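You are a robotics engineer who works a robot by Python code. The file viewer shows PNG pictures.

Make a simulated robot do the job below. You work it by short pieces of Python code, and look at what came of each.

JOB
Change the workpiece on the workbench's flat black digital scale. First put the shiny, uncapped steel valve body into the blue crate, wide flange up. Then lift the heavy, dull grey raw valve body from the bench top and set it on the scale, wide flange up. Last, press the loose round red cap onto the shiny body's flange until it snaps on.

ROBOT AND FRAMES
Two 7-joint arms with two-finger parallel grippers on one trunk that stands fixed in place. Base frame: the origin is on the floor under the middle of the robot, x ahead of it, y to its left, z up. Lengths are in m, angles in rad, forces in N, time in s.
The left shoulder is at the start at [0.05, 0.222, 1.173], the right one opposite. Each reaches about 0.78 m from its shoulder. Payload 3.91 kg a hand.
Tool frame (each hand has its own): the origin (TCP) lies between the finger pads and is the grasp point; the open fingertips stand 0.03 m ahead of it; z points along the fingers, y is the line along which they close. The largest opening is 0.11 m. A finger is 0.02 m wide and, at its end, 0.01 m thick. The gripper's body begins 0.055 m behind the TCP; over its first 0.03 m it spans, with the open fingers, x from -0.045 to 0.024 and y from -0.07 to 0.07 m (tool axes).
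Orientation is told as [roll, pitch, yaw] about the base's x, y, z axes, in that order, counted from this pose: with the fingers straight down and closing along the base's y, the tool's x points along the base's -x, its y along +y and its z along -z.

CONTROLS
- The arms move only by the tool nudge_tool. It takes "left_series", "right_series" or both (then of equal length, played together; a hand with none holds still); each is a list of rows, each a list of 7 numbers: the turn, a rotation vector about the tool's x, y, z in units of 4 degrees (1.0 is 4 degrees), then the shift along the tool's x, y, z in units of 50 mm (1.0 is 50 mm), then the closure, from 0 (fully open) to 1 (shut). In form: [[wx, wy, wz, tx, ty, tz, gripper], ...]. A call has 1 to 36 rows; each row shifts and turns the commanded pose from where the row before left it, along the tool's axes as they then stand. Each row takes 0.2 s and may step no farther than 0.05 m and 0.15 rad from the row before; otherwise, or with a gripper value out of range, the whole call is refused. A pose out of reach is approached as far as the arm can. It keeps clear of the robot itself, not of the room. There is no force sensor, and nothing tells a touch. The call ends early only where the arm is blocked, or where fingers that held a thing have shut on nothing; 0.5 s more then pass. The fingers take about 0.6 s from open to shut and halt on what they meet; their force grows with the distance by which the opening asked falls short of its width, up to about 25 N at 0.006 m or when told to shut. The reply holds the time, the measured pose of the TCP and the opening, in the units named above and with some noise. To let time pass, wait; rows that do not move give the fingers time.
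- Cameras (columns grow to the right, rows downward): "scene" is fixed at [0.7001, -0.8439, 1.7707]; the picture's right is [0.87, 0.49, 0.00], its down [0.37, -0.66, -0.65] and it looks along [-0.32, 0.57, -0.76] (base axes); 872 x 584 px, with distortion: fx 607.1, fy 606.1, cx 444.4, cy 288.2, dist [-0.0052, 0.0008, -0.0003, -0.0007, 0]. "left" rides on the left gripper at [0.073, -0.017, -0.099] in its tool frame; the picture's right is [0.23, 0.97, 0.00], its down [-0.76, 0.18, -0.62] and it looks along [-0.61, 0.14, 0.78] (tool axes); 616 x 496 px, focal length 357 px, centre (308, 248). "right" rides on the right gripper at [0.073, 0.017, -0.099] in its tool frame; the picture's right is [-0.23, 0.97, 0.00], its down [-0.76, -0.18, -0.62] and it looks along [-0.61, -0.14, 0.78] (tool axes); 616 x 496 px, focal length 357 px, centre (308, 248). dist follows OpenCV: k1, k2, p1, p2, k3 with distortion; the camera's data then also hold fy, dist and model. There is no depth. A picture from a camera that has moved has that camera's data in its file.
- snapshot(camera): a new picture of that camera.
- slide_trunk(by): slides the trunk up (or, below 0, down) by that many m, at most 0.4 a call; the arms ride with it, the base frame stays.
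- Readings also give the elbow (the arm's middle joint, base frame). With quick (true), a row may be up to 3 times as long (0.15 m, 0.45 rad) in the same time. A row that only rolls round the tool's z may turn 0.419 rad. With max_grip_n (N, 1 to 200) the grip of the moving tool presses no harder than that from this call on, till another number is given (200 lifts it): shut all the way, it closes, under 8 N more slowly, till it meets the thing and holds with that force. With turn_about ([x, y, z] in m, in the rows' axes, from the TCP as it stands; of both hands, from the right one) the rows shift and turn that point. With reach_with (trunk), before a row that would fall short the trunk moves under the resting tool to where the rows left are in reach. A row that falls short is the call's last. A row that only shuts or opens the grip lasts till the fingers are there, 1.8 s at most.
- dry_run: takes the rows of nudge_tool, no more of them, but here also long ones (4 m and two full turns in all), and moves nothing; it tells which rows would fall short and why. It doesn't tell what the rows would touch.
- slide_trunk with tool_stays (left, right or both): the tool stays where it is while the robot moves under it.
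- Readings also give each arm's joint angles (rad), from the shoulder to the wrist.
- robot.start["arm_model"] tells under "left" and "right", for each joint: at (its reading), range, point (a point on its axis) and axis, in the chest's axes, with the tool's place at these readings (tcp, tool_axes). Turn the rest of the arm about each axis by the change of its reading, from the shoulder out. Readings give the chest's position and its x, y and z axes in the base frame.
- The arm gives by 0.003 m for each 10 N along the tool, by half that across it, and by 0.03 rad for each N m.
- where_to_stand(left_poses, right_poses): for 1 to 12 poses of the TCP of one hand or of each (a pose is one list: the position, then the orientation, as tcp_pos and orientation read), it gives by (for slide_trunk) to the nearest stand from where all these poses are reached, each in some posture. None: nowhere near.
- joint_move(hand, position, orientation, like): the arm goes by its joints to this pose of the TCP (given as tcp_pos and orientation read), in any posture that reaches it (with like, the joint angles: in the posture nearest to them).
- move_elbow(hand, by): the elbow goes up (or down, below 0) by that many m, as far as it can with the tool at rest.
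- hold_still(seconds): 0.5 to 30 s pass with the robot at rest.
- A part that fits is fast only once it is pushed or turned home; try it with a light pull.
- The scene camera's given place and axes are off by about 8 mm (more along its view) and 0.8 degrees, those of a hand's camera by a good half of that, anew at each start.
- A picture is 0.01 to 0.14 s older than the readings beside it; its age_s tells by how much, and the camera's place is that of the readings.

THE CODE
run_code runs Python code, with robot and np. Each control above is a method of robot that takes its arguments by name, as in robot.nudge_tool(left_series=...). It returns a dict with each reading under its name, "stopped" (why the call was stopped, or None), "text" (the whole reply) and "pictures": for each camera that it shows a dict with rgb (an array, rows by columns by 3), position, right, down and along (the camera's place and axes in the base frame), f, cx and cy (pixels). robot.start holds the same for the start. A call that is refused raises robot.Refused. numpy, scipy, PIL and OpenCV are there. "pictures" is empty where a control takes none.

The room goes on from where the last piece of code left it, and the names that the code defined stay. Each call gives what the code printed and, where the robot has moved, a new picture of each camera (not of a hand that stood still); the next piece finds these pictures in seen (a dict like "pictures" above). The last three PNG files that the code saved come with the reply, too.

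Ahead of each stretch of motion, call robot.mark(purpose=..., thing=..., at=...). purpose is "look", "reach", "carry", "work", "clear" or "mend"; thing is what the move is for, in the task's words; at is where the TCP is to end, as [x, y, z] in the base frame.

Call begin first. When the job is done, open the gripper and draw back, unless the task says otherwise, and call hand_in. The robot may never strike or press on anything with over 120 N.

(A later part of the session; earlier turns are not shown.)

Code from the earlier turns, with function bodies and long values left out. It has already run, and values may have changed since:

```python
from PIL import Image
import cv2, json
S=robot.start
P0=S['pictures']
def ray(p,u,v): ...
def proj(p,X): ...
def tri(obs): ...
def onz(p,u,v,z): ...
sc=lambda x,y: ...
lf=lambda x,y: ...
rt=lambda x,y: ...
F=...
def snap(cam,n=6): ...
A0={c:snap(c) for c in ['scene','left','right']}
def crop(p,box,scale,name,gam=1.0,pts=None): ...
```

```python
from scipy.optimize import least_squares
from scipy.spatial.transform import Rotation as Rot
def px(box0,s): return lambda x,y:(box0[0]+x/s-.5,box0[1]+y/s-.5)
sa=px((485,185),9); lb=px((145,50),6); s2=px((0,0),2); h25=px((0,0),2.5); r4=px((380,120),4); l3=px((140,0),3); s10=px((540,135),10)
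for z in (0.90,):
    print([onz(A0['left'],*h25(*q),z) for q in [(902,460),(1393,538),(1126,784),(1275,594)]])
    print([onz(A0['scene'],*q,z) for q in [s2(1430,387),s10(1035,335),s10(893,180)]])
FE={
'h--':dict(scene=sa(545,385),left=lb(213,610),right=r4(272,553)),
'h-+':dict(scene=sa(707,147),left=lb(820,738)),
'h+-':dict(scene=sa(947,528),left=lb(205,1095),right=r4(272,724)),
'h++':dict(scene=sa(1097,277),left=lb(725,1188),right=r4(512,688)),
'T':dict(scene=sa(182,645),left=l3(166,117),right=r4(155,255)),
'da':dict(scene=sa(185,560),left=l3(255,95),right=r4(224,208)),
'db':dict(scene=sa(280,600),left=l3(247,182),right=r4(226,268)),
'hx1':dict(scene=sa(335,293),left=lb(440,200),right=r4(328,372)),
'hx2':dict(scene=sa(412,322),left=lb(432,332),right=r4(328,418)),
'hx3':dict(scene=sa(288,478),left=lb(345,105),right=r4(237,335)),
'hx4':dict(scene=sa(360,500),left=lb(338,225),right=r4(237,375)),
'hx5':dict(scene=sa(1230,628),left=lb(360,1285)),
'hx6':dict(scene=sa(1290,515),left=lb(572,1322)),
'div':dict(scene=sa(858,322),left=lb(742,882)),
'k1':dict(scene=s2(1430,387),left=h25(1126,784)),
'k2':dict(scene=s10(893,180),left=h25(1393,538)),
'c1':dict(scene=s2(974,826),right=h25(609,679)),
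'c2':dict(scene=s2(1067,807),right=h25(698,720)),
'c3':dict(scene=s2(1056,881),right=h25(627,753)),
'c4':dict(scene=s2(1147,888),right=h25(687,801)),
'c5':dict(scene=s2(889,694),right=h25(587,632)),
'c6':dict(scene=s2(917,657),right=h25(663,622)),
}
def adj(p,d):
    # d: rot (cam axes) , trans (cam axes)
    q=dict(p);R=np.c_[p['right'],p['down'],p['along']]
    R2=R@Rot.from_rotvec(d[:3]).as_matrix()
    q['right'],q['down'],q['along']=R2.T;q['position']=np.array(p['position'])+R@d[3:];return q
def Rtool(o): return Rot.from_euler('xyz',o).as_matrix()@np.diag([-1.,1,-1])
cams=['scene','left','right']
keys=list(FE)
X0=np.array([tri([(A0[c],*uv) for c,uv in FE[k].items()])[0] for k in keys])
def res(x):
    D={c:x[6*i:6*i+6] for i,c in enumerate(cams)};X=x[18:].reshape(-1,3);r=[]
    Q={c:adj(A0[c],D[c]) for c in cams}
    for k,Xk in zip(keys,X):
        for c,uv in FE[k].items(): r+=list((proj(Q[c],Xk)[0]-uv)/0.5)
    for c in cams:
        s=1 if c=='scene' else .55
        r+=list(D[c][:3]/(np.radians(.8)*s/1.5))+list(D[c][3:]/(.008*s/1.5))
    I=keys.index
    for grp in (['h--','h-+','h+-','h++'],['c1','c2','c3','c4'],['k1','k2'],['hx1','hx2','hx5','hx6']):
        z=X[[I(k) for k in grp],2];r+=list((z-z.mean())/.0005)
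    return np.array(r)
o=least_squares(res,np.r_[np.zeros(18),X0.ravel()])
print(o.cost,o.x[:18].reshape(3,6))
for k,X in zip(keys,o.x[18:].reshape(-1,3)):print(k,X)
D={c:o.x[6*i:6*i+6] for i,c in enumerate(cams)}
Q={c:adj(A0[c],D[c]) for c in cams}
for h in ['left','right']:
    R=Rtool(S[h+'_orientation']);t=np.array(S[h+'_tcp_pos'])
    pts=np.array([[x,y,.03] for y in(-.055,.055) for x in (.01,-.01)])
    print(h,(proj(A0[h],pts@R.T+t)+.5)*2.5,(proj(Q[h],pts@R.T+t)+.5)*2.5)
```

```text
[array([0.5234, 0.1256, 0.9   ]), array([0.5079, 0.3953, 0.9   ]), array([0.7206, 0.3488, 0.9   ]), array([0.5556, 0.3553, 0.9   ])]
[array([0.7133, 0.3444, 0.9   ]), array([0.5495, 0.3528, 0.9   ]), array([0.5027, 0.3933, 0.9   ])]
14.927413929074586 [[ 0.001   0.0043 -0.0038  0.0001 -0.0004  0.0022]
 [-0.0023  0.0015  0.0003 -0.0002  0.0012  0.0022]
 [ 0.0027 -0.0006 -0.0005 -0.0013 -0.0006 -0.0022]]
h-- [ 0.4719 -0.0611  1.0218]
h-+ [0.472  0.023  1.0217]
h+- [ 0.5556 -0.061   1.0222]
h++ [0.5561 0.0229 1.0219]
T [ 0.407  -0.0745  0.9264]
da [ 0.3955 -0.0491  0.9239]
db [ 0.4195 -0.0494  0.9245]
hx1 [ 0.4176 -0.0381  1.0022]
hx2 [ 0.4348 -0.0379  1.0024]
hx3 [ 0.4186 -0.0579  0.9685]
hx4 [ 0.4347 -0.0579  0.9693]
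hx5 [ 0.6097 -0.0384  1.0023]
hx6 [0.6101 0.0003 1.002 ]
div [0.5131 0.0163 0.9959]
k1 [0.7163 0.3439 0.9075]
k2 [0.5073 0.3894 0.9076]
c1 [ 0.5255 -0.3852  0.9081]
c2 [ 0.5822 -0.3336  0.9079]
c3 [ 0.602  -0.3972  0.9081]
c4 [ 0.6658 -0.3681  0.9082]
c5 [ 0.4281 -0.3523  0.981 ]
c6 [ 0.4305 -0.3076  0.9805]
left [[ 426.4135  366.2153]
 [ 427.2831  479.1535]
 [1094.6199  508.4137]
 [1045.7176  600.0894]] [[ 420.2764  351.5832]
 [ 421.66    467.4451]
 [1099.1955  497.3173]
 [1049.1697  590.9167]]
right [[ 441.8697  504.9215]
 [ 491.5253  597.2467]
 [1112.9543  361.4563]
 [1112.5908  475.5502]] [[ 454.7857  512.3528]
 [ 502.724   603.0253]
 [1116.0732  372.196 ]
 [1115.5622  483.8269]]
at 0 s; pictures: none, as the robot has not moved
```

```python
def fitcirc(obs,c0,r0,zfix=None):
    def f(x):
        z=x[2] if zfix is None else zfix
        r=[np.linalg.norm(onz(p,u,v,z)[:2]-x[:2])-x[3] for p,(u,v) in obs]
        return np.r_[r,0 if zfix is None else x[2]-zfix]
    o=least_squares(f,np.r_[c0,r0]);return o.x,np.abs(o.fun).max()
obs=[(Q['scene'],sa(*q)) for q in [(780,116),(960,150),(1100,250),(1162,380),(1100,510),(900,572),(700,545),(560,460),(487,330),(560,185)]]+[(Q['left'],lb(*q)) for q in [(60,940),(150,1095),(320,1215),(540,1262),(760,1225),(900,1085),(935,930),(450,492),(650,545),(250,520)]]
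print('shiny flange',fitcirc(obs,[.51,-.02,1.02],.07))
obs=[(Q['scene'],s10(*q)) for q in [(620,108),(800,142),(950,240),(1010,360),(940,478),(750,525),(560,492),(420,410),(343,280),(420,160)]]+[(Q['left'],h25(*q)) for q in [(933,580),(960,650),(1050,688),(1130,675),(1274,525),(1240,450),(1140,414),(1040,435),(965,500)]]
print('raw flange',fitcirc(obs,[.51,.2,1.0],.07))
obs=[(Q['scene'],s10(*q)) for q in [(460,275),(520,192),(640,168),(800,212),(900,335),(850,415),(720,447),(560,402)]]+[(Q['left'],h25(*q)) for q in [(990,580),(1010,630),(1075,652),(1130,473),(1050,490),(1005,535)]]
print('raw bore',fitcirc(obs,[.51,.2,1.0],.045))
obs=[(Q['scene'],s2(*q)) for q in [(706,967),(770,992),(801,1060),(780,1125),(735,1162),(625,1150),(593,1075),(620,1005)]]
rb=px((0,150),3)
obs2=[(Q['right'],rb(*q)) for q in [(117,315),(135,360),(180,398),(232,421),(135,272),(200,251),(270,265),(325,298)]]
print('cap',fitcirc(obs+obs2,[.43,-.65,.92],.07), fitcirc(obs,[.43,-.65,.92],.07,.917))
print('crate rim outer',[onz(Q['scene'],*s2(*q),.981) for q in [(960,583),(800,815),(815,860),(1290,1105),(1338,1085),(1428,795),(1410,752),(995,578)]])
print('crate rim inner',[onz(Q['scene'],*s2(*q),.981) for q in [(972,590),(812,828),(825,842),(1298,1085),(1322,1078),(1415,785),(1400,762),(990,588)]])
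print('crate floor',[onz(Q['scene'],*s2(*q),.908) for q in [(976,640),(840,845),(1378,815),(1295,1078)]])
print('edge',[onz(Q['scene'],*s2(*q),.905) for q in [(497,1166),(735,835),(980,495),(1195,200)]],[onz(Q['right'],*h25(*q),.905) for q in [(5,591),(350,518),(800,420),(1100,354),(1530,259)]])
print('scale',[onz(Q['scene'],*sa(*q),.924) for q in [(75,635),(300,325),(180,760),(900,1070),(1030,1050),(1120,860)]],[onz(Q['left'],*h25(*q),.924) for q in [(410,70),(412,330),(480,14),(820,110),(858,190),(760,550)]])
print('granite',[onz(Q['left'],*h25(*q),.905) for q in [(310,646),(842,735)]],tri([(Q['left'],*h25(849,802)),(Q['scene'],*s2(1401,456))]))
```

```text
shiny flange (array([ 0.5147, -0.0193,  1.0207,  0.0672]), np.float64(0.0018854499850960438))
raw flange (array([0.5036, 0.1901, 1.0028, 0.0669]), np.float64(0.0018365468699806514))
raw bore (array([0.5037, 0.1906, 1.004 , 0.0445]), np.float64(0.0013067572645029876))
cap (array([ 0.4439, -0.6499,  0.9165,  0.0704]), np.float64(0.00227977719080108)) (array([ 0.4445, -0.6496,  0.917 ,  0.0706]), np.float64(0.0015561807047137083))
crate rim outer [array([ 0.4241, -0.2208,  0.981 ]), array([ 0.4247, -0.479 ,  0.981 ]), array([ 0.4534, -0.5046,  0.981 ]), array([ 0.8011, -0.5025,  0.981 ]), array([ 0.8239, -0.4757,  0.981 ]), array([ 0.8237, -0.234 ,  0.981 ]), array([ 0.8027, -0.2024,  0.981 ]), array([ 0.4477, -0.2009,  0.981 ])]
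crate rim inner [array([ 0.4366, -0.2228,  0.981 ]), array([ 0.438 , -0.4838,  0.981 ]), array([ 0.4522, -0.4888,  0.981 ]), array([ 0.8018, -0.4881,  0.981 ]), array([ 0.8138, -0.4764,  0.981 ]), array([ 0.8131, -0.2301,  0.981 ]), array([ 0.7982, -0.2153,  0.981 ]), array([ 0.4489, -0.2132,  0.981 ])]
crate floor [array([ 0.442 , -0.2163,  0.908 ]), array([ 0.441 , -0.4525,  0.908 ]), array([ 0.8044, -0.2163,  0.908 ]), array([ 0.8081, -0.4517,  0.908 ])]
edge [array([ 0.3641, -0.7664,  0.905 ]), array([ 0.3629, -0.4847,  0.905 ]), array([ 0.3618, -0.0474,  0.905 ]), array([0.3633, 0.572 , 0.905 ])] [array([ 0.3609, -0.7541,  0.905 ]), array([ 0.3618, -0.4992,  0.905 ]), array([ 0.3612, -0.2089,  0.905 ]), array([ 0.3604, -0.0383,  0.905 ]), array([0.3592, 0.1797, 0.905 ])]
scale [array([ 0.3847, -0.0814,  0.924 ]), array([0.3856, 0.0317, 0.924 ]), array([ 0.4202, -0.1033,  0.924 ]), array([ 0.5828, -0.1083,  0.924 ]), array([ 0.6037, -0.0904,  0.924 ]), array([ 0.6023, -0.0322,  0.924 ])] [array([ 0.4051, -0.1028,  0.924 ]), array([ 0.5031, -0.1036,  0.924 ]), array([ 0.3823, -0.0788,  0.924 ]), array([0.3836, 0.0443, 0.924 ]), array([0.4065, 0.0659, 0.924 ]), array([0.5795, 0.0661, 0.924 ])]
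granite [array([ 0.7167, -0.1699,  0.905 ]), array([0.7172, 0.1501, 0.905 ])] (array([0.7147, 0.1501, 0.9614]), [0.0003, 0.0003])
at 0 s; pictures: none, as the robot has not moved
```

```python
def circ(c,r,ax='z',yaw=0,n=90):
    t=np.linspace(0,2*np.pi,n,endpoint=False)
    if ax=='z': return np.c_[r*np.cos(t),r*np.sin(t),0*t]+c
    return np.c_[0*t,r*np.cos(t),r*np.sin(t)]@Rot.from_euler('z',yaw).as_matrix().T+c
def bodymodel(c,zt,yaw):
    e=np.array([np.cos(yaw),np.sin(yaw),0]);C=np.array([*c,zt]);dz=lambda d:np.array([0,0,-d])
    return [(circ(C,.067),(255,0,0)),(circ(C+dz(.01),.067),(255,128,0)),(circ(C,.044),(0,255,0)),(circ(C+dz(.035),.053),(0,255,255)),(circ(C+dz(.07),.053),(0,128,255)),(circ(C+dz(.098),.035),(255,0,255)),
      (circ(C+dz(.053)+.1*e,.036,'x',yaw),(255,255,0)),(circ(C+dz(.053)-.1*e,.036,'x',yaw),(255,255,0))]
M=bodymodel((.514,-.019),1.022,0)+bodymodel((.5036,.190),1.003,0)
crop(A0['scene'],(490,135,670,315),7,'a.png',0.7,[(proj(Q['scene'],X),c) for X,c in M])
crop(A0['left'],(145,50,525,295),4,'b.png',0.7,[(proj(Q['left'],X),c) for X,c in M])
def boxpts(lo,hi,n=20):
    import itertools
    out=[]
    for a in range(3):
        o=[i for i in range(3) if i!=a]
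        for s in itertools.product((0,1),repeat=2):
            P=np.zeros((n,3));P[:,a]=np.linspace(lo[a],hi[a],n)
            for i,k in zip(o,s):P[:,i]=(lo,hi)[k][i]
            out.append(P)
    return np.vstack(out)
G=[]
for h in ['left','right']:
    R=Rtool(S[h+'_orientation']);t=np.array(S[h+'_tcp_pos'])
    for lo,hi,c in [((-.01,.055,-.055),(.01,.065,.03),(255,0,0)),((-.01,-.065,-.055),(.01,-.055,.03),(255,0,0)),((-.045,-.07,-.085),(.024,.07,-.055),(0,255,0))]:
        G.append((proj(Q['scene'],boxpts(lo,hi)@R.T+t),c))
crop(A0['scene'],(300,0,600,150),6,'c.png',0.6,G)
```

```text
at 0 s; pictures: a.png, b.png, c.png
```

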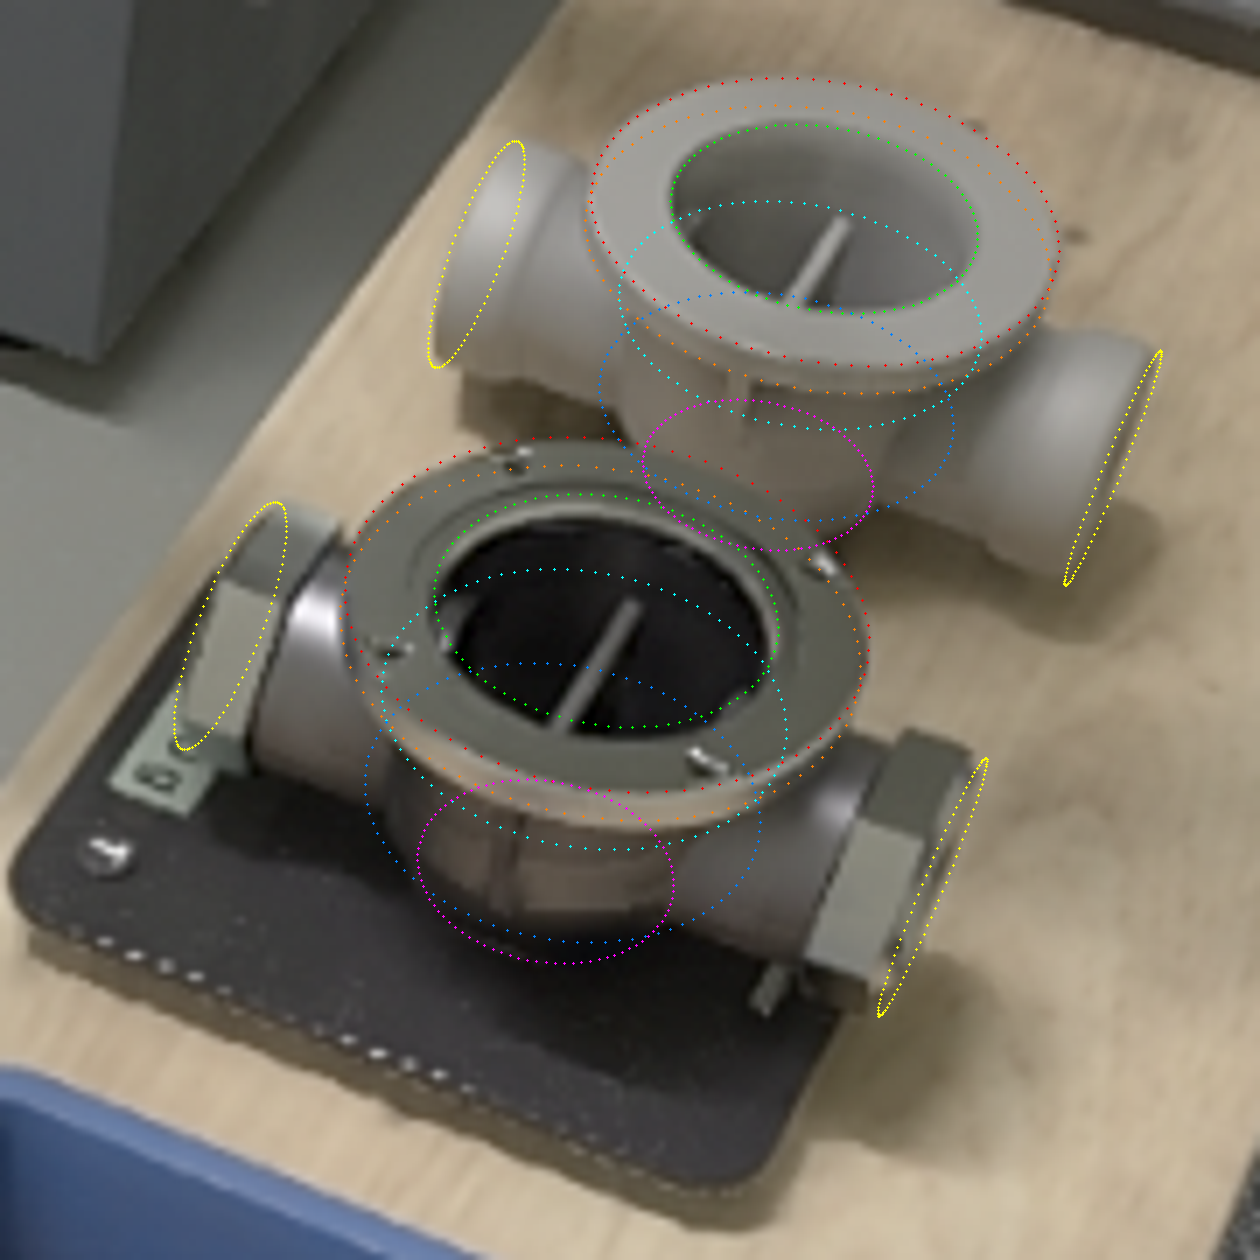

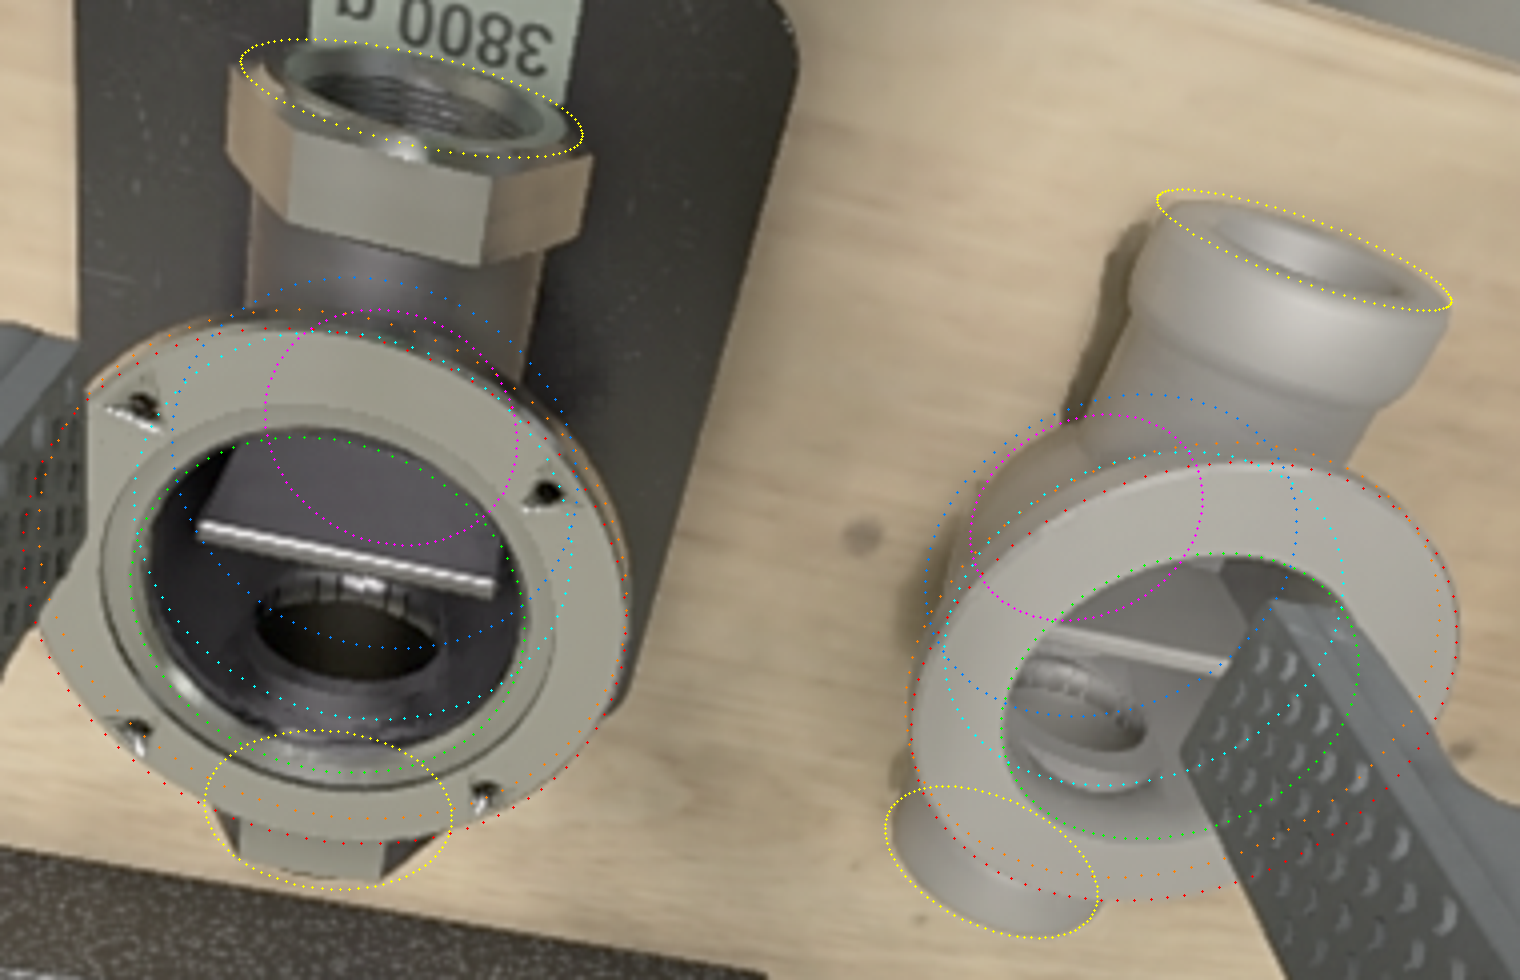

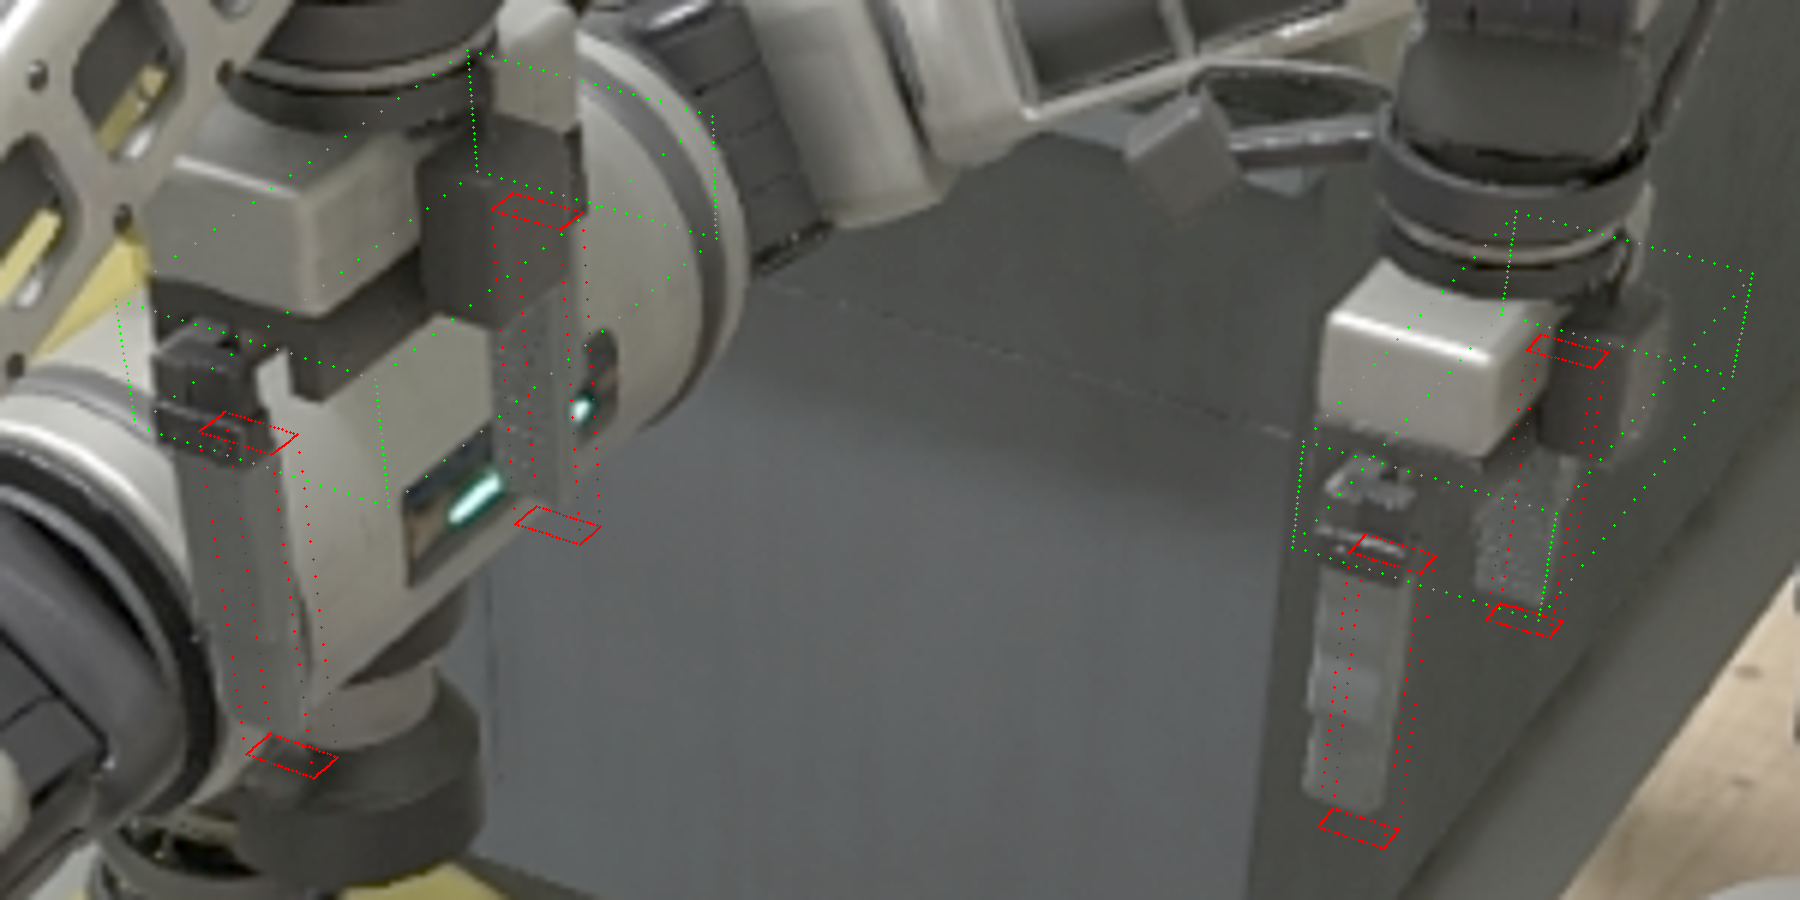

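```python
from scipy.spatial.transform import Slerp
R0=np.diag([-1.,1,-1])
def ori(R): return Rot.from_matrix(R@R0).as_euler('xyz')
rad=np.radians
def Rax(a,deg): return Rot.from_euler(a,deg,degrees=True).as_matrix()
TIP=0.027
def gpose(hand,c,zt,yaw,th=35,pit=22,ell=0.019,back=0.,rc=0.0555):
    s=1 if hand=='left' else -1
    Rb=Rax('z',yaw)@Rax('x',-s*th)@R0
    R=Rb@Rax('y',-pit)
    u=Rax('z',yaw)@np.array([0,s,0.])
    w=np.array([c[0],c[1],zt-0.005])+rc*u
    return w+R[:,2]*(ell-TIP-back),R
CMD={h:(np.array(S['arm_model'][h]['tcp'])+[0,0,1.1727],np.array(S['arm_model'][h]['tool_axes']).T) for h in('left','right')}
for h in CMD: CMD[h]=(CMD[h][0],Rot.from_matrix(CMD[h][1]).as_matrix())
GR={'left':0.,'right':0.}
def clo(w): return float(np.clip(1-w/0.11,0,1))
def torows(start,poses,gs):
    p,R=start;rows=[]
    for (p2,R2),g in zip(poses,gs):
        w=Rot.from_matrix(R.T@R2).as_rotvec()/rad(4);t=R.T@(p2-p)/.05
        rows.append([float(a) for a in (*w,*t,g)]);p,R=p2,R2
    return rows
def pl(P): return [float(a) for a in (*P[0],*ori(P[1]))]
cS=np.array([.5143,-.0192]);zS=1.0215; cC=np.array([.562,-.318]);zC=1.0055; cR=np.array([.5036,.1903]);zR=1.0035; cP=np.array([.510,-.019])
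for nm,a in dict(shiny=(cS,zS,15),crate=(cC,zC,15),crateup=(cC,zC+.1,15),raw=(cR,zR,-15),scale=(cP,zS,-15)).items():
    L=gpose('left',*a);Rr=gpose('right',*a)
    print(nm,np.array(pl(L)),np.array(pl(Rr)),L[1][:,2],'wrist d',np.linalg.norm(L[0]-.19*L[1][:,2]-[.05,.222,1.173]),np.linalg.norm(Rr[0]-.19*Rr[1][:,2]-[.05,-.222,1.173]))
    print(robot.where_to_stand(left_poses=[pl(L)],right_poses=[pl(Rr)])['text'])
seq=[dict(c=cS,zt=zS,yaw=15,back=.06),dict(c=cS,zt=zS,yaw=15),dict(c=cS,zt=zS+.09,yaw=15),dict(c=cC,zt=zS+.09,yaw=15),dict(c=cC,zt=zC,yaw=15),dict(c=cC,zt=zC,yaw=15,back=.06),dict(c=cR,zt=zR+.02,yaw=-15,back=.06),dict(c=cR,zt=zR,yaw=-15),dict(c=cR,zt=zR+.05,yaw=-15),dict(c=cP,zt=zR+.05,yaw=-15),dict(c=cP,zt=zS,yaw=-15)]
rw={h:torows(CMD[h],[gpose(h,**k) for k in seq],[clo(.05)]*len(seq)) for h in CMD}
r=robot.dry_run(left_series=rw['left'],right_series=rw['right']);print(r['text'])
```

```text
shiny [ 0.4959  0.0377  1.0226 -0.6468 -0.3119  0.4895] [ 0.5269 -0.0777  1.0226  0.6468 -0.3119  0.0341] [ 0.4995 -0.4167 -0.7595] wrist d 0.3664779593331255 0.43523602275368267
by: 0.0
crate [ 0.5436 -0.2611  1.0066 -0.6468 -0.3119  0.4895] [ 0.5746 -0.3765  1.0066  0.6468 -0.3119  0.0341] [ 0.4995 -0.4167 -0.7595] wrist d 0.567977122139461 0.5531422930828654
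by: None
crateup [ 0.5436 -0.2611  1.1066 -0.6468 -0.3119  0.4895] [ 0.5746 -0.3765  1.1066  0.6468 -0.3119  0.0341] [ 0.4995 -0.4167 -0.7595] wrist d 0.5728650726391595 0.5581601710736944
by: None
raw [ 0.5162  0.2488  1.0046 -0.6468 -0.3119 -0.0341] [ 0.4852  0.1334  1.0046  0.6468 -0.3119 -0.4895] [ 0.2242 -0.6106 -0.7595] wrist d 0.4476520207726153 0.4389594843260578
by: None
scale [ 0.5226  0.0395  1.0226 -0.6468 -0.3119 -0.0341] [ 0.4916 -0.0759  1.0226  0.6468 -0.3119 -0.4895] [ 0.2242 -0.6106 -0.7595] wrist d 0.4351255317975063 0.3531812090686677
by: 0.0
left hand would fall short: row 4, 5 (row 4: joint 2 at its end (1 is at the shoulder); short by 0.014 m and 0.0 rad; another posture of the arm reaches the last pose; with reach_with the robot looks for a place from which the rows are in reach)
right hand would fall short: row 4, 5, 6, 7 (row 4: joint 7 at its end (1 is at the shoulder); short by 0.064 m and 0.0 rad; another posture of the arm reaches the last pose; with reach_with the robot looks for a place from which the rows are in reach)
at 0 s; pictures: scene
```

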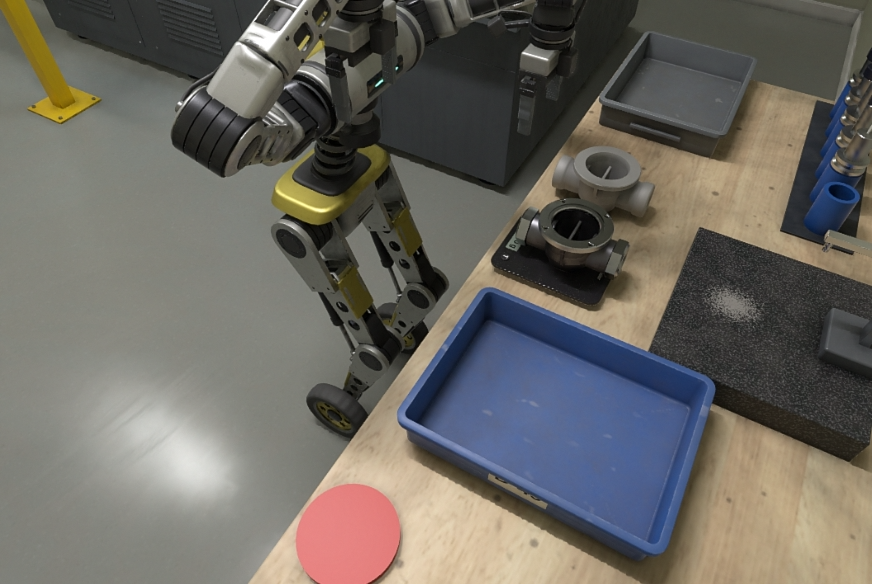

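```python
AM={h:{k:np.array(v) for k,v in S['arm_model'][h].items()} for h in('left','right')}
def fk(h,q,cz=1.1727,full=False):
    m=AM[h];R=np.eye(3);t=np.zeros(3);pts=[];axs=[]
    for i in range(7):
        p=R@m['point'][i]+t;a=R@m['axis'][i];a=a/np.linalg.norm(a);pts.append(p+[0,0,cz]);axs.append(a)
        Ri=cv2.Rodrigues(a*(q[i]-m['at'][i]))[0]
        R=Ri@R;t=Ri@(t-p)+p
    P=R@m['tcp']+t+[0,0,cz];Rt=R@m['tool_axes'].T
    return (P,Rt,np.array(pts),np.array(axs)) if full else (P,Rt)
def ik(h,P,q0,cz=1.1727,it=60,center=True):
    m=AM[h];lo,hi=m['range'].T;q=np.clip(np.array(q0,float),lo+.01,hi-.01)
    for k in range(it):
        p,R,pts,axs=fk(h,q,cz,True)
        e=np.r_[P[0]-p,0.3*cv2.Rodrigues(P[1]@R.T)[0].ravel()]
        J=np.vstack([np.cross(axs,p-pts).T,0.3*axs.T])
        Jp=J.T@np.linalg.inv(J@J.T+1e-4*np.eye(6))
        dq=Jp@e
        if center and k<it-8:
            g=np.exp(-(q-lo)/.25)-np.exp(-(hi-q)/.25)
            n=np.linalg.svd(J)[2][-1];dq+=n*np.clip(n@g*.5,-.08,.08)
        dq*=min(1,.4/np.abs(dq).max());q=np.clip(q+dq,lo,hi)
    return q,np.linalg.norm(e),np.minimum(q-lo,hi-q)
def flip(P): return P[0],P[1]@Rax('z',180)
qL0=[1.2,.3,-1,1.2,2.2,-1.3,.5]; qRa=[1.2,.3,-1,1.2,-1,1.3,-2.5]; qRb=[1.2,.3,-1,1.2,-1,1.3,.5]
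for th,pit,yC in [(35,22,15),(40,20,15),(45,20,15),(45,25,5),(40,25,0),(45,30,0)]:
  print('--',th,pit,yC)
  for nm,a in dict(shiny=(cS,zS,15),crate=(cC,zC,yC),crateup=(cC,zC+.1,yC),raw=(cR,zR,-15),scale=(cP,zS,-15)).items():
    L=gpose('left',*a,th,pit);Rr=gpose('right',*a,th,pit)
    out=[]
    for h,P,q0 in [('left',L,qL0),('right',Rr,qRa),('right',flip(Rr),qRb)]:
        q,e,mg=ik(h,P,q0);out.append(f"{np.round(q,1)} e{e:.3f} m{mg.min():.2f}@{mg.argmin()+1}")
    print(nm,*out,sep=' | ')
```

```text
-- 35 22 15
shiny | [ 1.5  0.6 -1.5  1.9  1.1 -1.1  1.8] e0.000 m0.58@4 | [ 1.4  0.7 -1.3  1.6 -1.5  1.1 -2.5] e0.000 m0.54@7 | [ 1.4  0.7 -1.3  1.6 -1.4  1.   0.7] e0.000 m0.91@4
crate | [ 1.5 -0.4 -1.5  0.7  1.1 -0.9  1.6] e0.048 m0.00@2 | [ 1.2  0.8 -0.7  0.8 -1.5  1.6 -3. ] e0.108 m0.00@7 | [ 1.4  0.9 -1.3  0.8 -1.   1.4 -0.3] e0.000 m0.59@6
crateup | [ 1.8 -0.4 -1.5  0.6  1.4 -1.   1.6] e0.061 m0.00@2 | [ 1.4  0.8 -0.8  0.8 -1.4  1.7 -3. ] e0.079 m0.00@7 | [ 1.7  0.9 -1.5  0.8 -0.9  1.5 -0.2] e0.000 m0.46@6
raw | [ 1.2  1.  -1.1  1.5  1.9 -1.2  0.2] e0.000 m0.81@6 | [ 1.6  0.1 -1.7  1.6 -2.1  1.  -1.1] e0.000 m0.49@2 | [ 1.6  0.1 -1.6  1.6 -2.2  1.   2.1] e0.000 m0.50@2
scale | [ 1.4  0.6 -1.3  1.6  1.6 -1.   0.8] e0.000 m0.91@4 | [ 1.5  0.8 -1.5  2.  -2.   1.  -1.5] e0.000 m0.53@4 | [ 1.5  0.8 -1.5  2.  -2.   1.   1.7] e0.000 m0.53@4
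-- 40 20 15
code9:22: RuntimeWarning: divide by zero encountered in scalar divide
  dq*=min(1,.4/np.abs(dq).max());q=np.clip(q+dq,lo,hi)
shiny | [ 1.4  0.7 -1.4  1.9  1.1 -1.   1.7] e0.000 m0.58@4 | [ 1.3  0.7 -1.2  1.6 -1.4  1.1 -2.5] e0.000 m0.47@7 | [ 1.3  0.7 -1.3  1.6 -1.3  1.   0.6] e0.000 m0.95@4
crate | [ 1.5 -0.4 -1.5  0.8  1.1 -0.8  1.7] e0.000 m0.00@2 | [ 1.2  0.7 -0.7  0.7 -1.5  1.7 -3. ] e0.127 m0.00@7 | [ 1.5  0.8 -1.4  0.6 -0.9  1.5 -0.4] e0.000 m0.49@6
crateup | [ 1.7 -0.4 -1.5  0.7  1.4 -0.9  1.6] e0.009 m0.00@2 | [ 1.5  0.7 -0.8  0.6 -1.4  1.8 -3. ] e0.097 m0.00@7 | [ 1.7  0.8 -1.6  0.6 -0.8  1.6 -0.3] e0.000 m0.37@6
raw | [ 1.1  1.  -1.   1.5  2.  -1.2  0.2] e0.000 m0.76@6 | [ 1.6  0.1 -1.7  1.6 -2.2  0.9 -1.1] e0.000 m0.55@2 | [ 1.5  0.1 -1.6  1.6 -2.2  1.   2.1] e0.000 m0.55@2
scale | [ 1.3  0.6 -1.3  1.6  1.7 -1.   0.7] e0.000 m0.95@4 | [ 1.4  0.8 -1.4  2.  -2.   0.9 -1.5] e0.000 m0.53@4 | [ 1.4  0.8 -1.4  2.  -2.   0.9  1.6] e0.000 m0.53@4
-- 45 20 15
shiny | [ 1.3  0.7 -1.4  2.   1.1 -0.9  1.7] e0.000 m0.56@4 | [ 1.2  0.7 -1.1  1.5 -1.4  1.1 -2.6] e0.000 m0.43@7 | [ 1.3  0.7 -1.2  1.5 -1.3  1.   0.5] e0.000 m0.97@4
crate | [ 1.4 -0.3 -1.5  0.9  1.1 -0.8  1.8] e0.000 m0.06@2 | [ 1.3  0.7 -0.7  0.5 -1.5  1.7 -3. ] e0.143 m0.00@7 | [ 1.4  0.8 -1.4  0.5 -0.8  1.6 -0.4] e0.000 m0.42@6
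crateup | [ 1.7 -0.3 -1.5  0.8  1.3 -0.9  1.7] e0.000 m0.06@2 | [ 1.5  0.7 -0.8  0.5 -1.4  1.8 -3. ] e0.107 m0.00@7 | [ 1.7  0.8 -1.6  0.5 -0.7  1.7 -0.3] e0.000 m0.30@6
raw | [ 1.1  1.  -1.   1.4  2.  -1.3  0.1] e0.000 m0.74@6 | [ 1.5  0.2 -1.6  1.7 -2.3  0.9 -1. ] e0.000 m0.59@2 | [ 1.5  0.2 -1.6  1.7 -2.3  0.9  2.1] e0.000 m0.57@5
scale | [ 1.3  0.6 -1.2  1.6  1.8 -1.   0.7] e0.000 m0.96@4 | [ 1.3  0.9 -1.4  2.  -2.   0.9 -1.5] e0.000 m0.51@4 | [ 1.3  0.8 -1.3  2.  -2.   0.9  1.6] e0.000 m0.51@4
-- 45 25 5
shiny | [ 1.3  0.7 -1.3  2.   0.9 -1.   1.8] e0.000 m0.51@4 | [ 1.2  0.7 -1.1  1.6 -1.5  1.  -2.5] e0.000 m0.50@7 | [ 1.2  0.8 -1.2  1.6 -1.4  0.9  0.6] e0.000 m0.89@4
crate | [ 1.4 -0.3 -1.5  0.8  1.1 -0.7  1.5] e0.000 m0.08@2 | [ 0.9  0.8 -0.4  1.  -1.5  1.5 -3. ] e0.040 m0.00@7 | [ 1.2  1.  -1.1  1.  -1.   1.3 -0.1] e0.000 m0.74@6
crateup | [ 1.7 -0.3 -1.5  0.8  1.4 -0.8  1.5] e0.000 m0.08@2 | [ 1.2  0.9 -0.6  1.  -1.4  1.6 -3. ] e0.000 m0.00@7 | [ 1.5  1.1 -1.2  1.  -1.   1.4  0.1] e0.000 m0.61@6
raw | [ 1.   1.  -0.9  1.5  2.  -1.2  0.2] e0.000 m0.83@6 | [ 1.5  0.2 -1.7  1.7 -2.4  0.9 -0.8] e0.000 m0.48@5 | [ 1.5  0.2 -1.6  1.7 -2.4  1.   2.2] e0.000 m0.45@5
scale | [ 1.2  0.7 -1.2  1.6  1.7 -0.9  0.7] e0.000 m0.88@4 | [ 1.3  0.8 -1.4  2.1 -2.2  0.9 -1.4] e0.000 m0.46@4 | [ 1.3  0.8 -1.3  2.1 -2.2  0.9  1.8] e0.000 m0.46@4
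-- 40 25 0
shiny | [ 1.4  0.7 -1.4  2.   0.9 -1.   1.8] e0.000 m0.53@4 | [ 1.3  0.7 -1.2  1.6 -1.5  1.  -2.5] e0.000 m0.54@7 | [ 1.3  0.7 -1.3  1.6 -1.5  1.   0.7] e0.000 m0.87@4
crate | [ 1.5 -0.4 -1.5  0.7  1.3 -0.8  1.3] e0.000 m0.02@2 | [ 0.9  0.9 -0.5  1.2 -1.5  1.4 -3. ] e0.000 m0.01@7 | [ 1.2  1.1 -1.   1.2 -1.1  1.2  0.1] e0.000 m0.84@6
crateup | [ 1.7 -0.4 -1.5  0.6  1.6 -0.9  1.2] e0.000 m0.00@2 | [ 1.2  1.  -0.7  1.2 -1.4  1.5 -2.9] e0.000 m0.12@7 | [ 1.5  1.1 -1.2  1.2 -1.1  1.3  0.2] e0.000 m0.69@6
raw | [ 1.1  1.1 -1.   1.6  1.9 -1.2  0.2] e0.000 m0.85@6 | [ 1.6  0.1 -1.7  1.7 -2.3  1.  -0.9] e0.000 m0.52@2 | [ 1.5  0.1 -1.6  1.7 -2.3  1.   2.2] e0.000 m0.53@2
scale | [ 1.3  0.7 -1.3  1.6  1.6 -0.9  0.8] e0.000 m0.87@4 | [ 1.4  0.8 -1.4  2.  -2.1  1.  -1.4] e0.000 m0.47@4 | [ 1.4  0.8 -1.4  2.  -2.1  1.   1.8] e0.000 m0.47@4
-- 45 30 0
shiny | [ 1.2  0.7 -1.3  2.   0.7 -1.   1.9] e0.000 m0.47@4 | [ 1.2  0.8 -1.2  1.7 -1.5  0.9 -2.4] e0.000 m0.58@7 | [ 1.2  0.8 -1.2  1.7 -1.5  0.8  0.7] e0.000 m0.81@4
crate | [ 1.4 -0.3 -1.5  0.8  1.1 -0.7  1.5] e0.000 m0.09@2 | [ 0.7  0.9 -0.3  1.3 -1.5  1.3 -3. ] e0.000 m0.02@7 | [ 1.   1.1 -0.9  1.3 -1.1  1.1  0.1] e0.000 m0.94@6
crateup | [ 1.7 -0.3 -1.5  0.8  1.3 -0.8  1.5] e0.000 m0.09@2 | [ 1.   1.  -0.5  1.3 -1.4  1.4 -2.8] e0.000 m0.16@7 | [ 1.3  1.2 -1.   1.3 -1.1  1.2  0.2] e0.000 m0.79@6
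raw | [ 0.9  1.1 -0.8  1.6  1.9 -1.1  0.2] e0.000 m0.92@5 | [ 1.6  0.1 -1.8  1.7 -2.5  1.  -0.7] e0.000 m0.39@5 | [ 1.5  0.1 -1.7  1.7 -2.5  1.   2.3] e0.000 m0.35@5
scale | [ 1.2  0.7 -1.2  1.7  1.5 -0.8  0.8] e0.000 m0.80@4 | [ 1.3  0.8 -1.4  2.1 -2.3  0.9 -1.2] e0.000 m0.41@4 | [ 1.2  0.8 -1.3  2.1 -2.3  1.   1.9] e0.000 m0.41@4
at 0 s; pictures: none, as the robot has not moved
```

```python
def gS(h,c,zt,yaw,back=0.):
    return gpose(h,c,zt,yaw,45,15,0.017,back) if h=='left' else flip(gpose(h,c,zt,yaw,36,18,0.018,back))
def gR(h,c,zt,yaw,back=0.):
    P=gpose(h,c,zt,yaw,38,12,0.018,back);return P if h=='left' else flip(P)
def ease(n):
    t=np.arange(1,n+1)/n;return t*t*(3-2*t)
def lerp(A,B,s,roll=0):
    RB=B[1]@Rax('z',-roll)
    w=Rot.from_matrix(A[1].T@RB).as_rotvec()
    return A[0]+(B[0]-A[0])*s, A[1]@Rot.from_rotvec(w*s).as_matrix()@Rax('z',roll*s)
def line(A,B,n,roll=0): return [lerp(A,B,s,roll) for s in ease(n)]
cC=np.array([.558,-.316])
rw={}
for h in CMD:
    ps=line(CMD[h],gS(h,cS,zS,15,.06),4,180 if h=='right' else 0)
    ps+=[gS(h,cS,zS,15),gS(h,cS,zS+.085,15),gS(h,cC,zS+.085,13),gS(h,cC,zC,13),gS(h,cC,zC,13,.06),gR(h,cR,zR+.02,-15,.06),gR(h,cR,zR,-15),gR(h,cR,zR+.05,-15),gR(h,cP,zR+.05,-15),gR(h,cP,zS,-15)]
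    rw[h]=torows(CMD[h],ps,[clo(.05)]*len(ps))
    q=np.array(S[h+'_joint angles'])
    for P in ps:
        q,e,mg=ik(h,P,q);print(h,np.round(q,2),round(e,4),round(mg.min(),2),mg.argmin()+1)
r=robot.dry_run(left_series=rw['left'],right_series=rw['right']);print(r['text'])
```

```text
left [ 2.16  0.4  -1.69  1.61  2.11 -1.54  1.26] 0.0 0.47 6
left [ 1.94  0.63 -1.57  1.84  1.84 -1.29  1.42] 0.0 0.67 4
left [ 1.65  0.82 -1.46  2.    1.54 -1.02  1.53] 0.0 0.52 4
left [ 1.47  0.89 -1.38  2.04  1.38 -0.9   1.57] 0.0 0.48 4
left [ 1.36  0.73 -1.38  1.91  1.24 -0.87  1.59] 0.0 0.61 4
left [ 1.55  0.72 -1.32  1.88  1.43 -1.    1.58] 0.0 0.63 4
left [ 1.7  -0.32 -1.52  0.8   1.51 -0.86  1.51] 0.0 0.08 2
left [ 1.46 -0.31 -1.53  0.83  1.27 -0.75  1.55] 0.0 0.09 2
left [ 1.54 -0.12 -1.51  1.18  1.21 -0.85  1.74] 0.0 0.28 2
left [ 1.53  1.   -1.35  1.27  2.14 -1.5   0.1 ] 0.0 0.51 6
left [ 1.35  0.96 -1.29  1.35  2.06 -1.35  0.12] 0.0 0.66 6
left [ 1.47  0.96 -1.31  1.34  2.1  -1.42  0.18] 0.0 0.58 6
left [ 1.49  0.55 -1.35  1.42  1.9  -1.19  0.61] 0.0 0.82 6
left [ 1.42  0.55 -1.34  1.42  1.86 -1.15  0.59] 0.0 0.85 6
right [ 2.5   0.93 -1.57  2.07 -0.69  1.81 -1.37] 0.0 0.2 6
right [ 2.15  0.96 -1.6   2.01 -1.01  1.48 -0.53] 0.0 0.5 4
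right [ 1.78  0.88 -1.55  1.77 -1.16  1.18  0.25] 0.0 0.75 4
right [ 1.62  0.8  -1.49  1.58 -1.16  1.09  0.55] 0.0 0.92 6
right [ 1.5   0.69 -1.48  1.54 -1.27  1.02  0.59] 0.0 0.98 4
right [ 1.67  0.67 -1.46  1.5  -1.16  1.15  0.63] 0.0 0.86 6
right [ 1.78  0.86 -1.68  0.73 -0.83  1.58 -0.2 ] 0.0 0.42 6
right [ 1.54  0.9  -1.6   0.79 -0.86  1.42 -0.3 ] 0.0 0.58 6
right [ 1.67  0.9  -1.67  0.67 -0.82  1.57 -0.35] 0.0 0.44 6
right [ 1.73  0.27 -1.6   1.71 -1.77  0.95  1.89] 0.0 0.67 2
right [ 1.53  0.15 -1.59  1.54 -1.94  0.92  1.84] 0.0 0.55 2
right [ 1.64  0.15 -1.56  1.54 -1.82  0.97  1.82] 0.0 0.55 2
right [ 1.57  0.8  -1.47  1.88 -1.62  0.98  1.44] 0.0 0.64 4
right [ 1.47  0.8  -1.46  1.88 -1.7   0.95  1.44] 0.0 0.63 4
every row is in reach
at 0 s; pictures: scene
```

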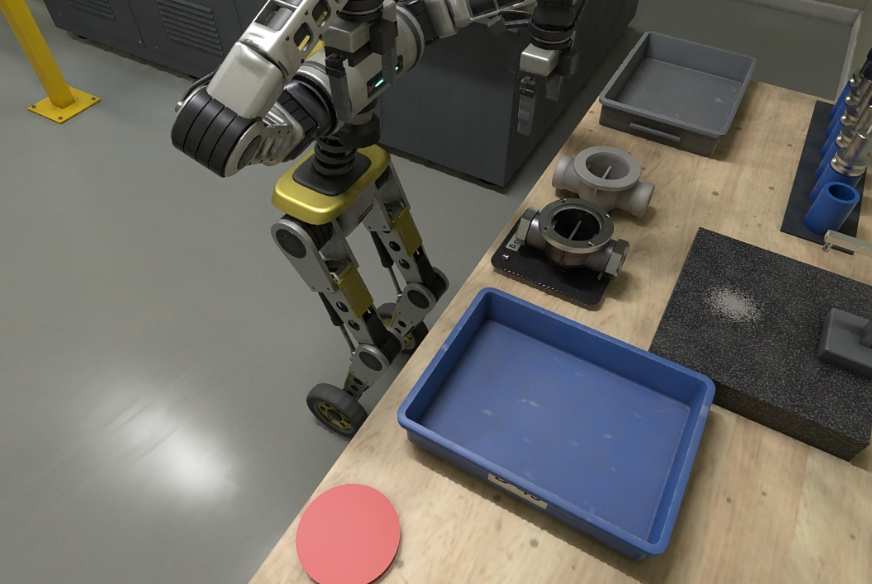

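```python
def trap(n,k=3):
    v=np.minimum(1,np.minimum(np.arange(1,n+1),np.arange(n,0,-1))/(k+1));return np.cumsum(v)/v.sum()
LAST={}
def report(r):
    global LAST;LAST=r
    print('stopped:',r['stopped'],'t',r['time_s'],'chest',r['chest position'])
    for h in CMD:
        p=np.array(r[h+'_tcp_pos']);R=Rtool(r[h+'_orientation'])
        print(h,p,'err mm',np.round((p-CMD[h][0])*1e3,1),'rot deg',np.round(np.degrees(Rot.from_matrix(R@CMD[h][1].T).as_rotvec()),2),'w',r[h+'_grip_width'],'q',r[h+'_joint angles'])
def go(left=None,right=None,gl=None,gr=None,dry=False,**kw):
    a={};new={}
    for h,ps,g in(('left',left,gl),('right',right,gr)):
        if ps is None: continue
        if g is None:g=GR[h]
        gs=[g]*len(ps) if np.isscalar(g) else list(g)
        a[h+'_series']=torows(CMD[h],ps,gs);new[h]=(ps[-1],gs[-1])
    if dry:
        for k,v in a.items():
            v=np.array(v);print(k,len(v),'max rot',np.linalg.norm(v[:,:3],axis=1).max()*rad(4),'max step',np.linalg.norm(v[:,3:6],axis=1).max()*.05)
        print(robot.dry_run(**a)['text']);return
    r=robot.nudge_tool(**a,**kw)
    for h,(P,g) in new.items():CMD[h]=P;GR[h]=g
    report(r)
    if r['stopped']:print(r['text'])
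    return r
n=27;s=trap(n)
GL=gS('left',cS,zS,15,.05);GRr=gS('right',cS,zS,15,.05)
pL=[lerp(CMD['left'],GL,x) for x in s];pR=[lerp(CMD['right'],GRr,x,180) for x in s]
g=[clo(.05)*min(1,(i+1)/12) for i in range(n)]
go(pL,pR,g,g,dry=True)
robot.mark(purpose='reach',thing='shiny steel valve body',at=[float(x) for x in gS('right',cS,zS,15)[0]])
r=go(pL,pR,g,g)
```

```text
left_series 27 max rot 0.0372496896927832 max step 0.00687020172145344
right_series 27 max rot 0.1278391739000491 max step 0.016331303980096728
every row is in reach
stopped: None t 5.8 chest [-0.0008, -0.0003, 1.1727]
left [0.4749 0.0714 1.0577] err mm [0.6 1.4 0.2] rot deg [ 0.01 -0.06 -0.18] w 0.0501 q [1.555, 0.873, -1.506, 2.018, 1.391, -0.822, 1.583]
right [ 0.5205 -0.1098  1.0615] err mm [ 0.9 -0.4 -0.4] rot deg [-0.03  0.21 -0.15] w 0.0499 q [1.936, 0.737, -1.988, 1.571, -0.824, 0.86, 0.387]
at 6 s; pictures: scene, right, left
```

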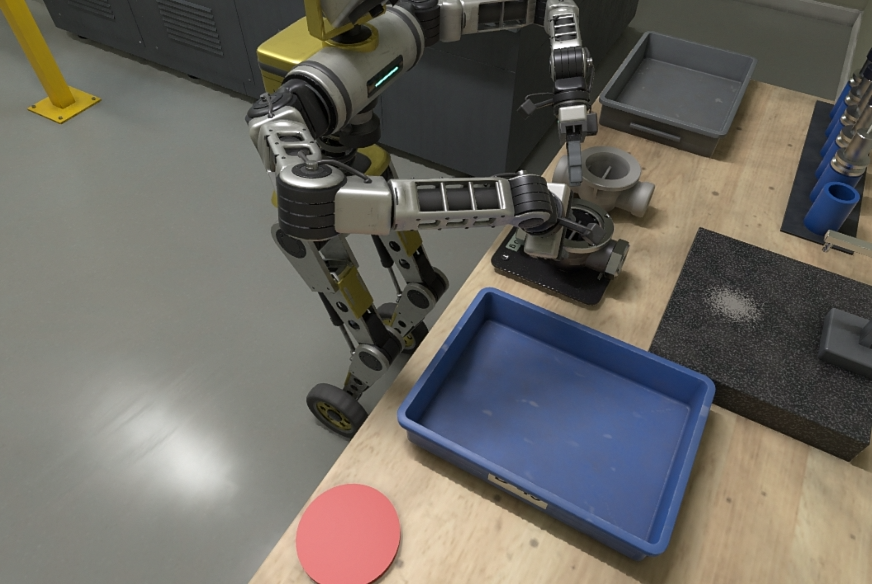

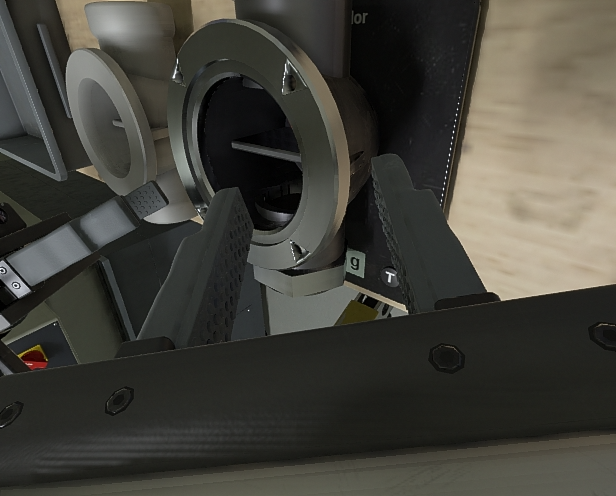

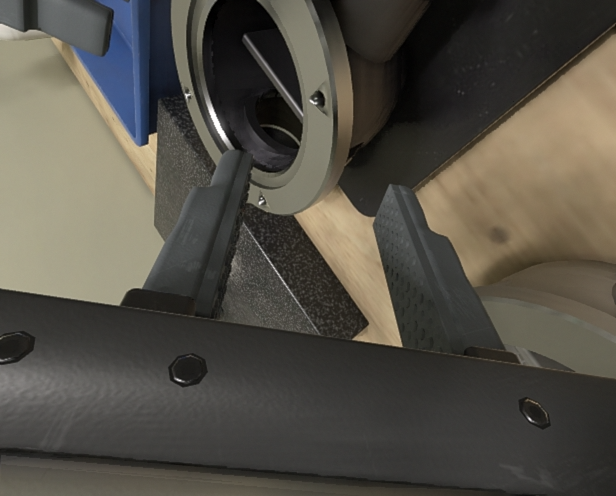

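```python
A1={c:snap(c,4) for c in cams}
M=bodymodel(cS,zS,0)+bodymodel(cR,zR,0)
def fingers(h,r=None,w=None):
    r=r or LAST;R=Rtool(r[h+'_orientation']);t=np.array(r[h+'_tcp_pos']);w=(w or r[h+'_grip_width'])/2
    return [(boxpts((-.01,w,-.03),(.01,w+.01,TIP))@R.T+t,(255,255,255)),(boxpts((-.01,-w-.01,-.03),(.01,-w,TIP))@R.T+t,(255,255,255))]
MM=M+fingers('left')+fingers('right')
crop(A1['left'],(0,0,480,300),3.5,'a.png',0.7,[(proj(adj(A1['left'],D['left']),X),c) for X,c in MM])
crop(A1['right'],(40,0,480,310),3.5,'b.png',0.6,[(proj(adj(A1['right'],D['right']),X),c) for X,c in MM])
R1=dict(LAST)
```

```text
at 6 s; pictures: a.png, b.png
```

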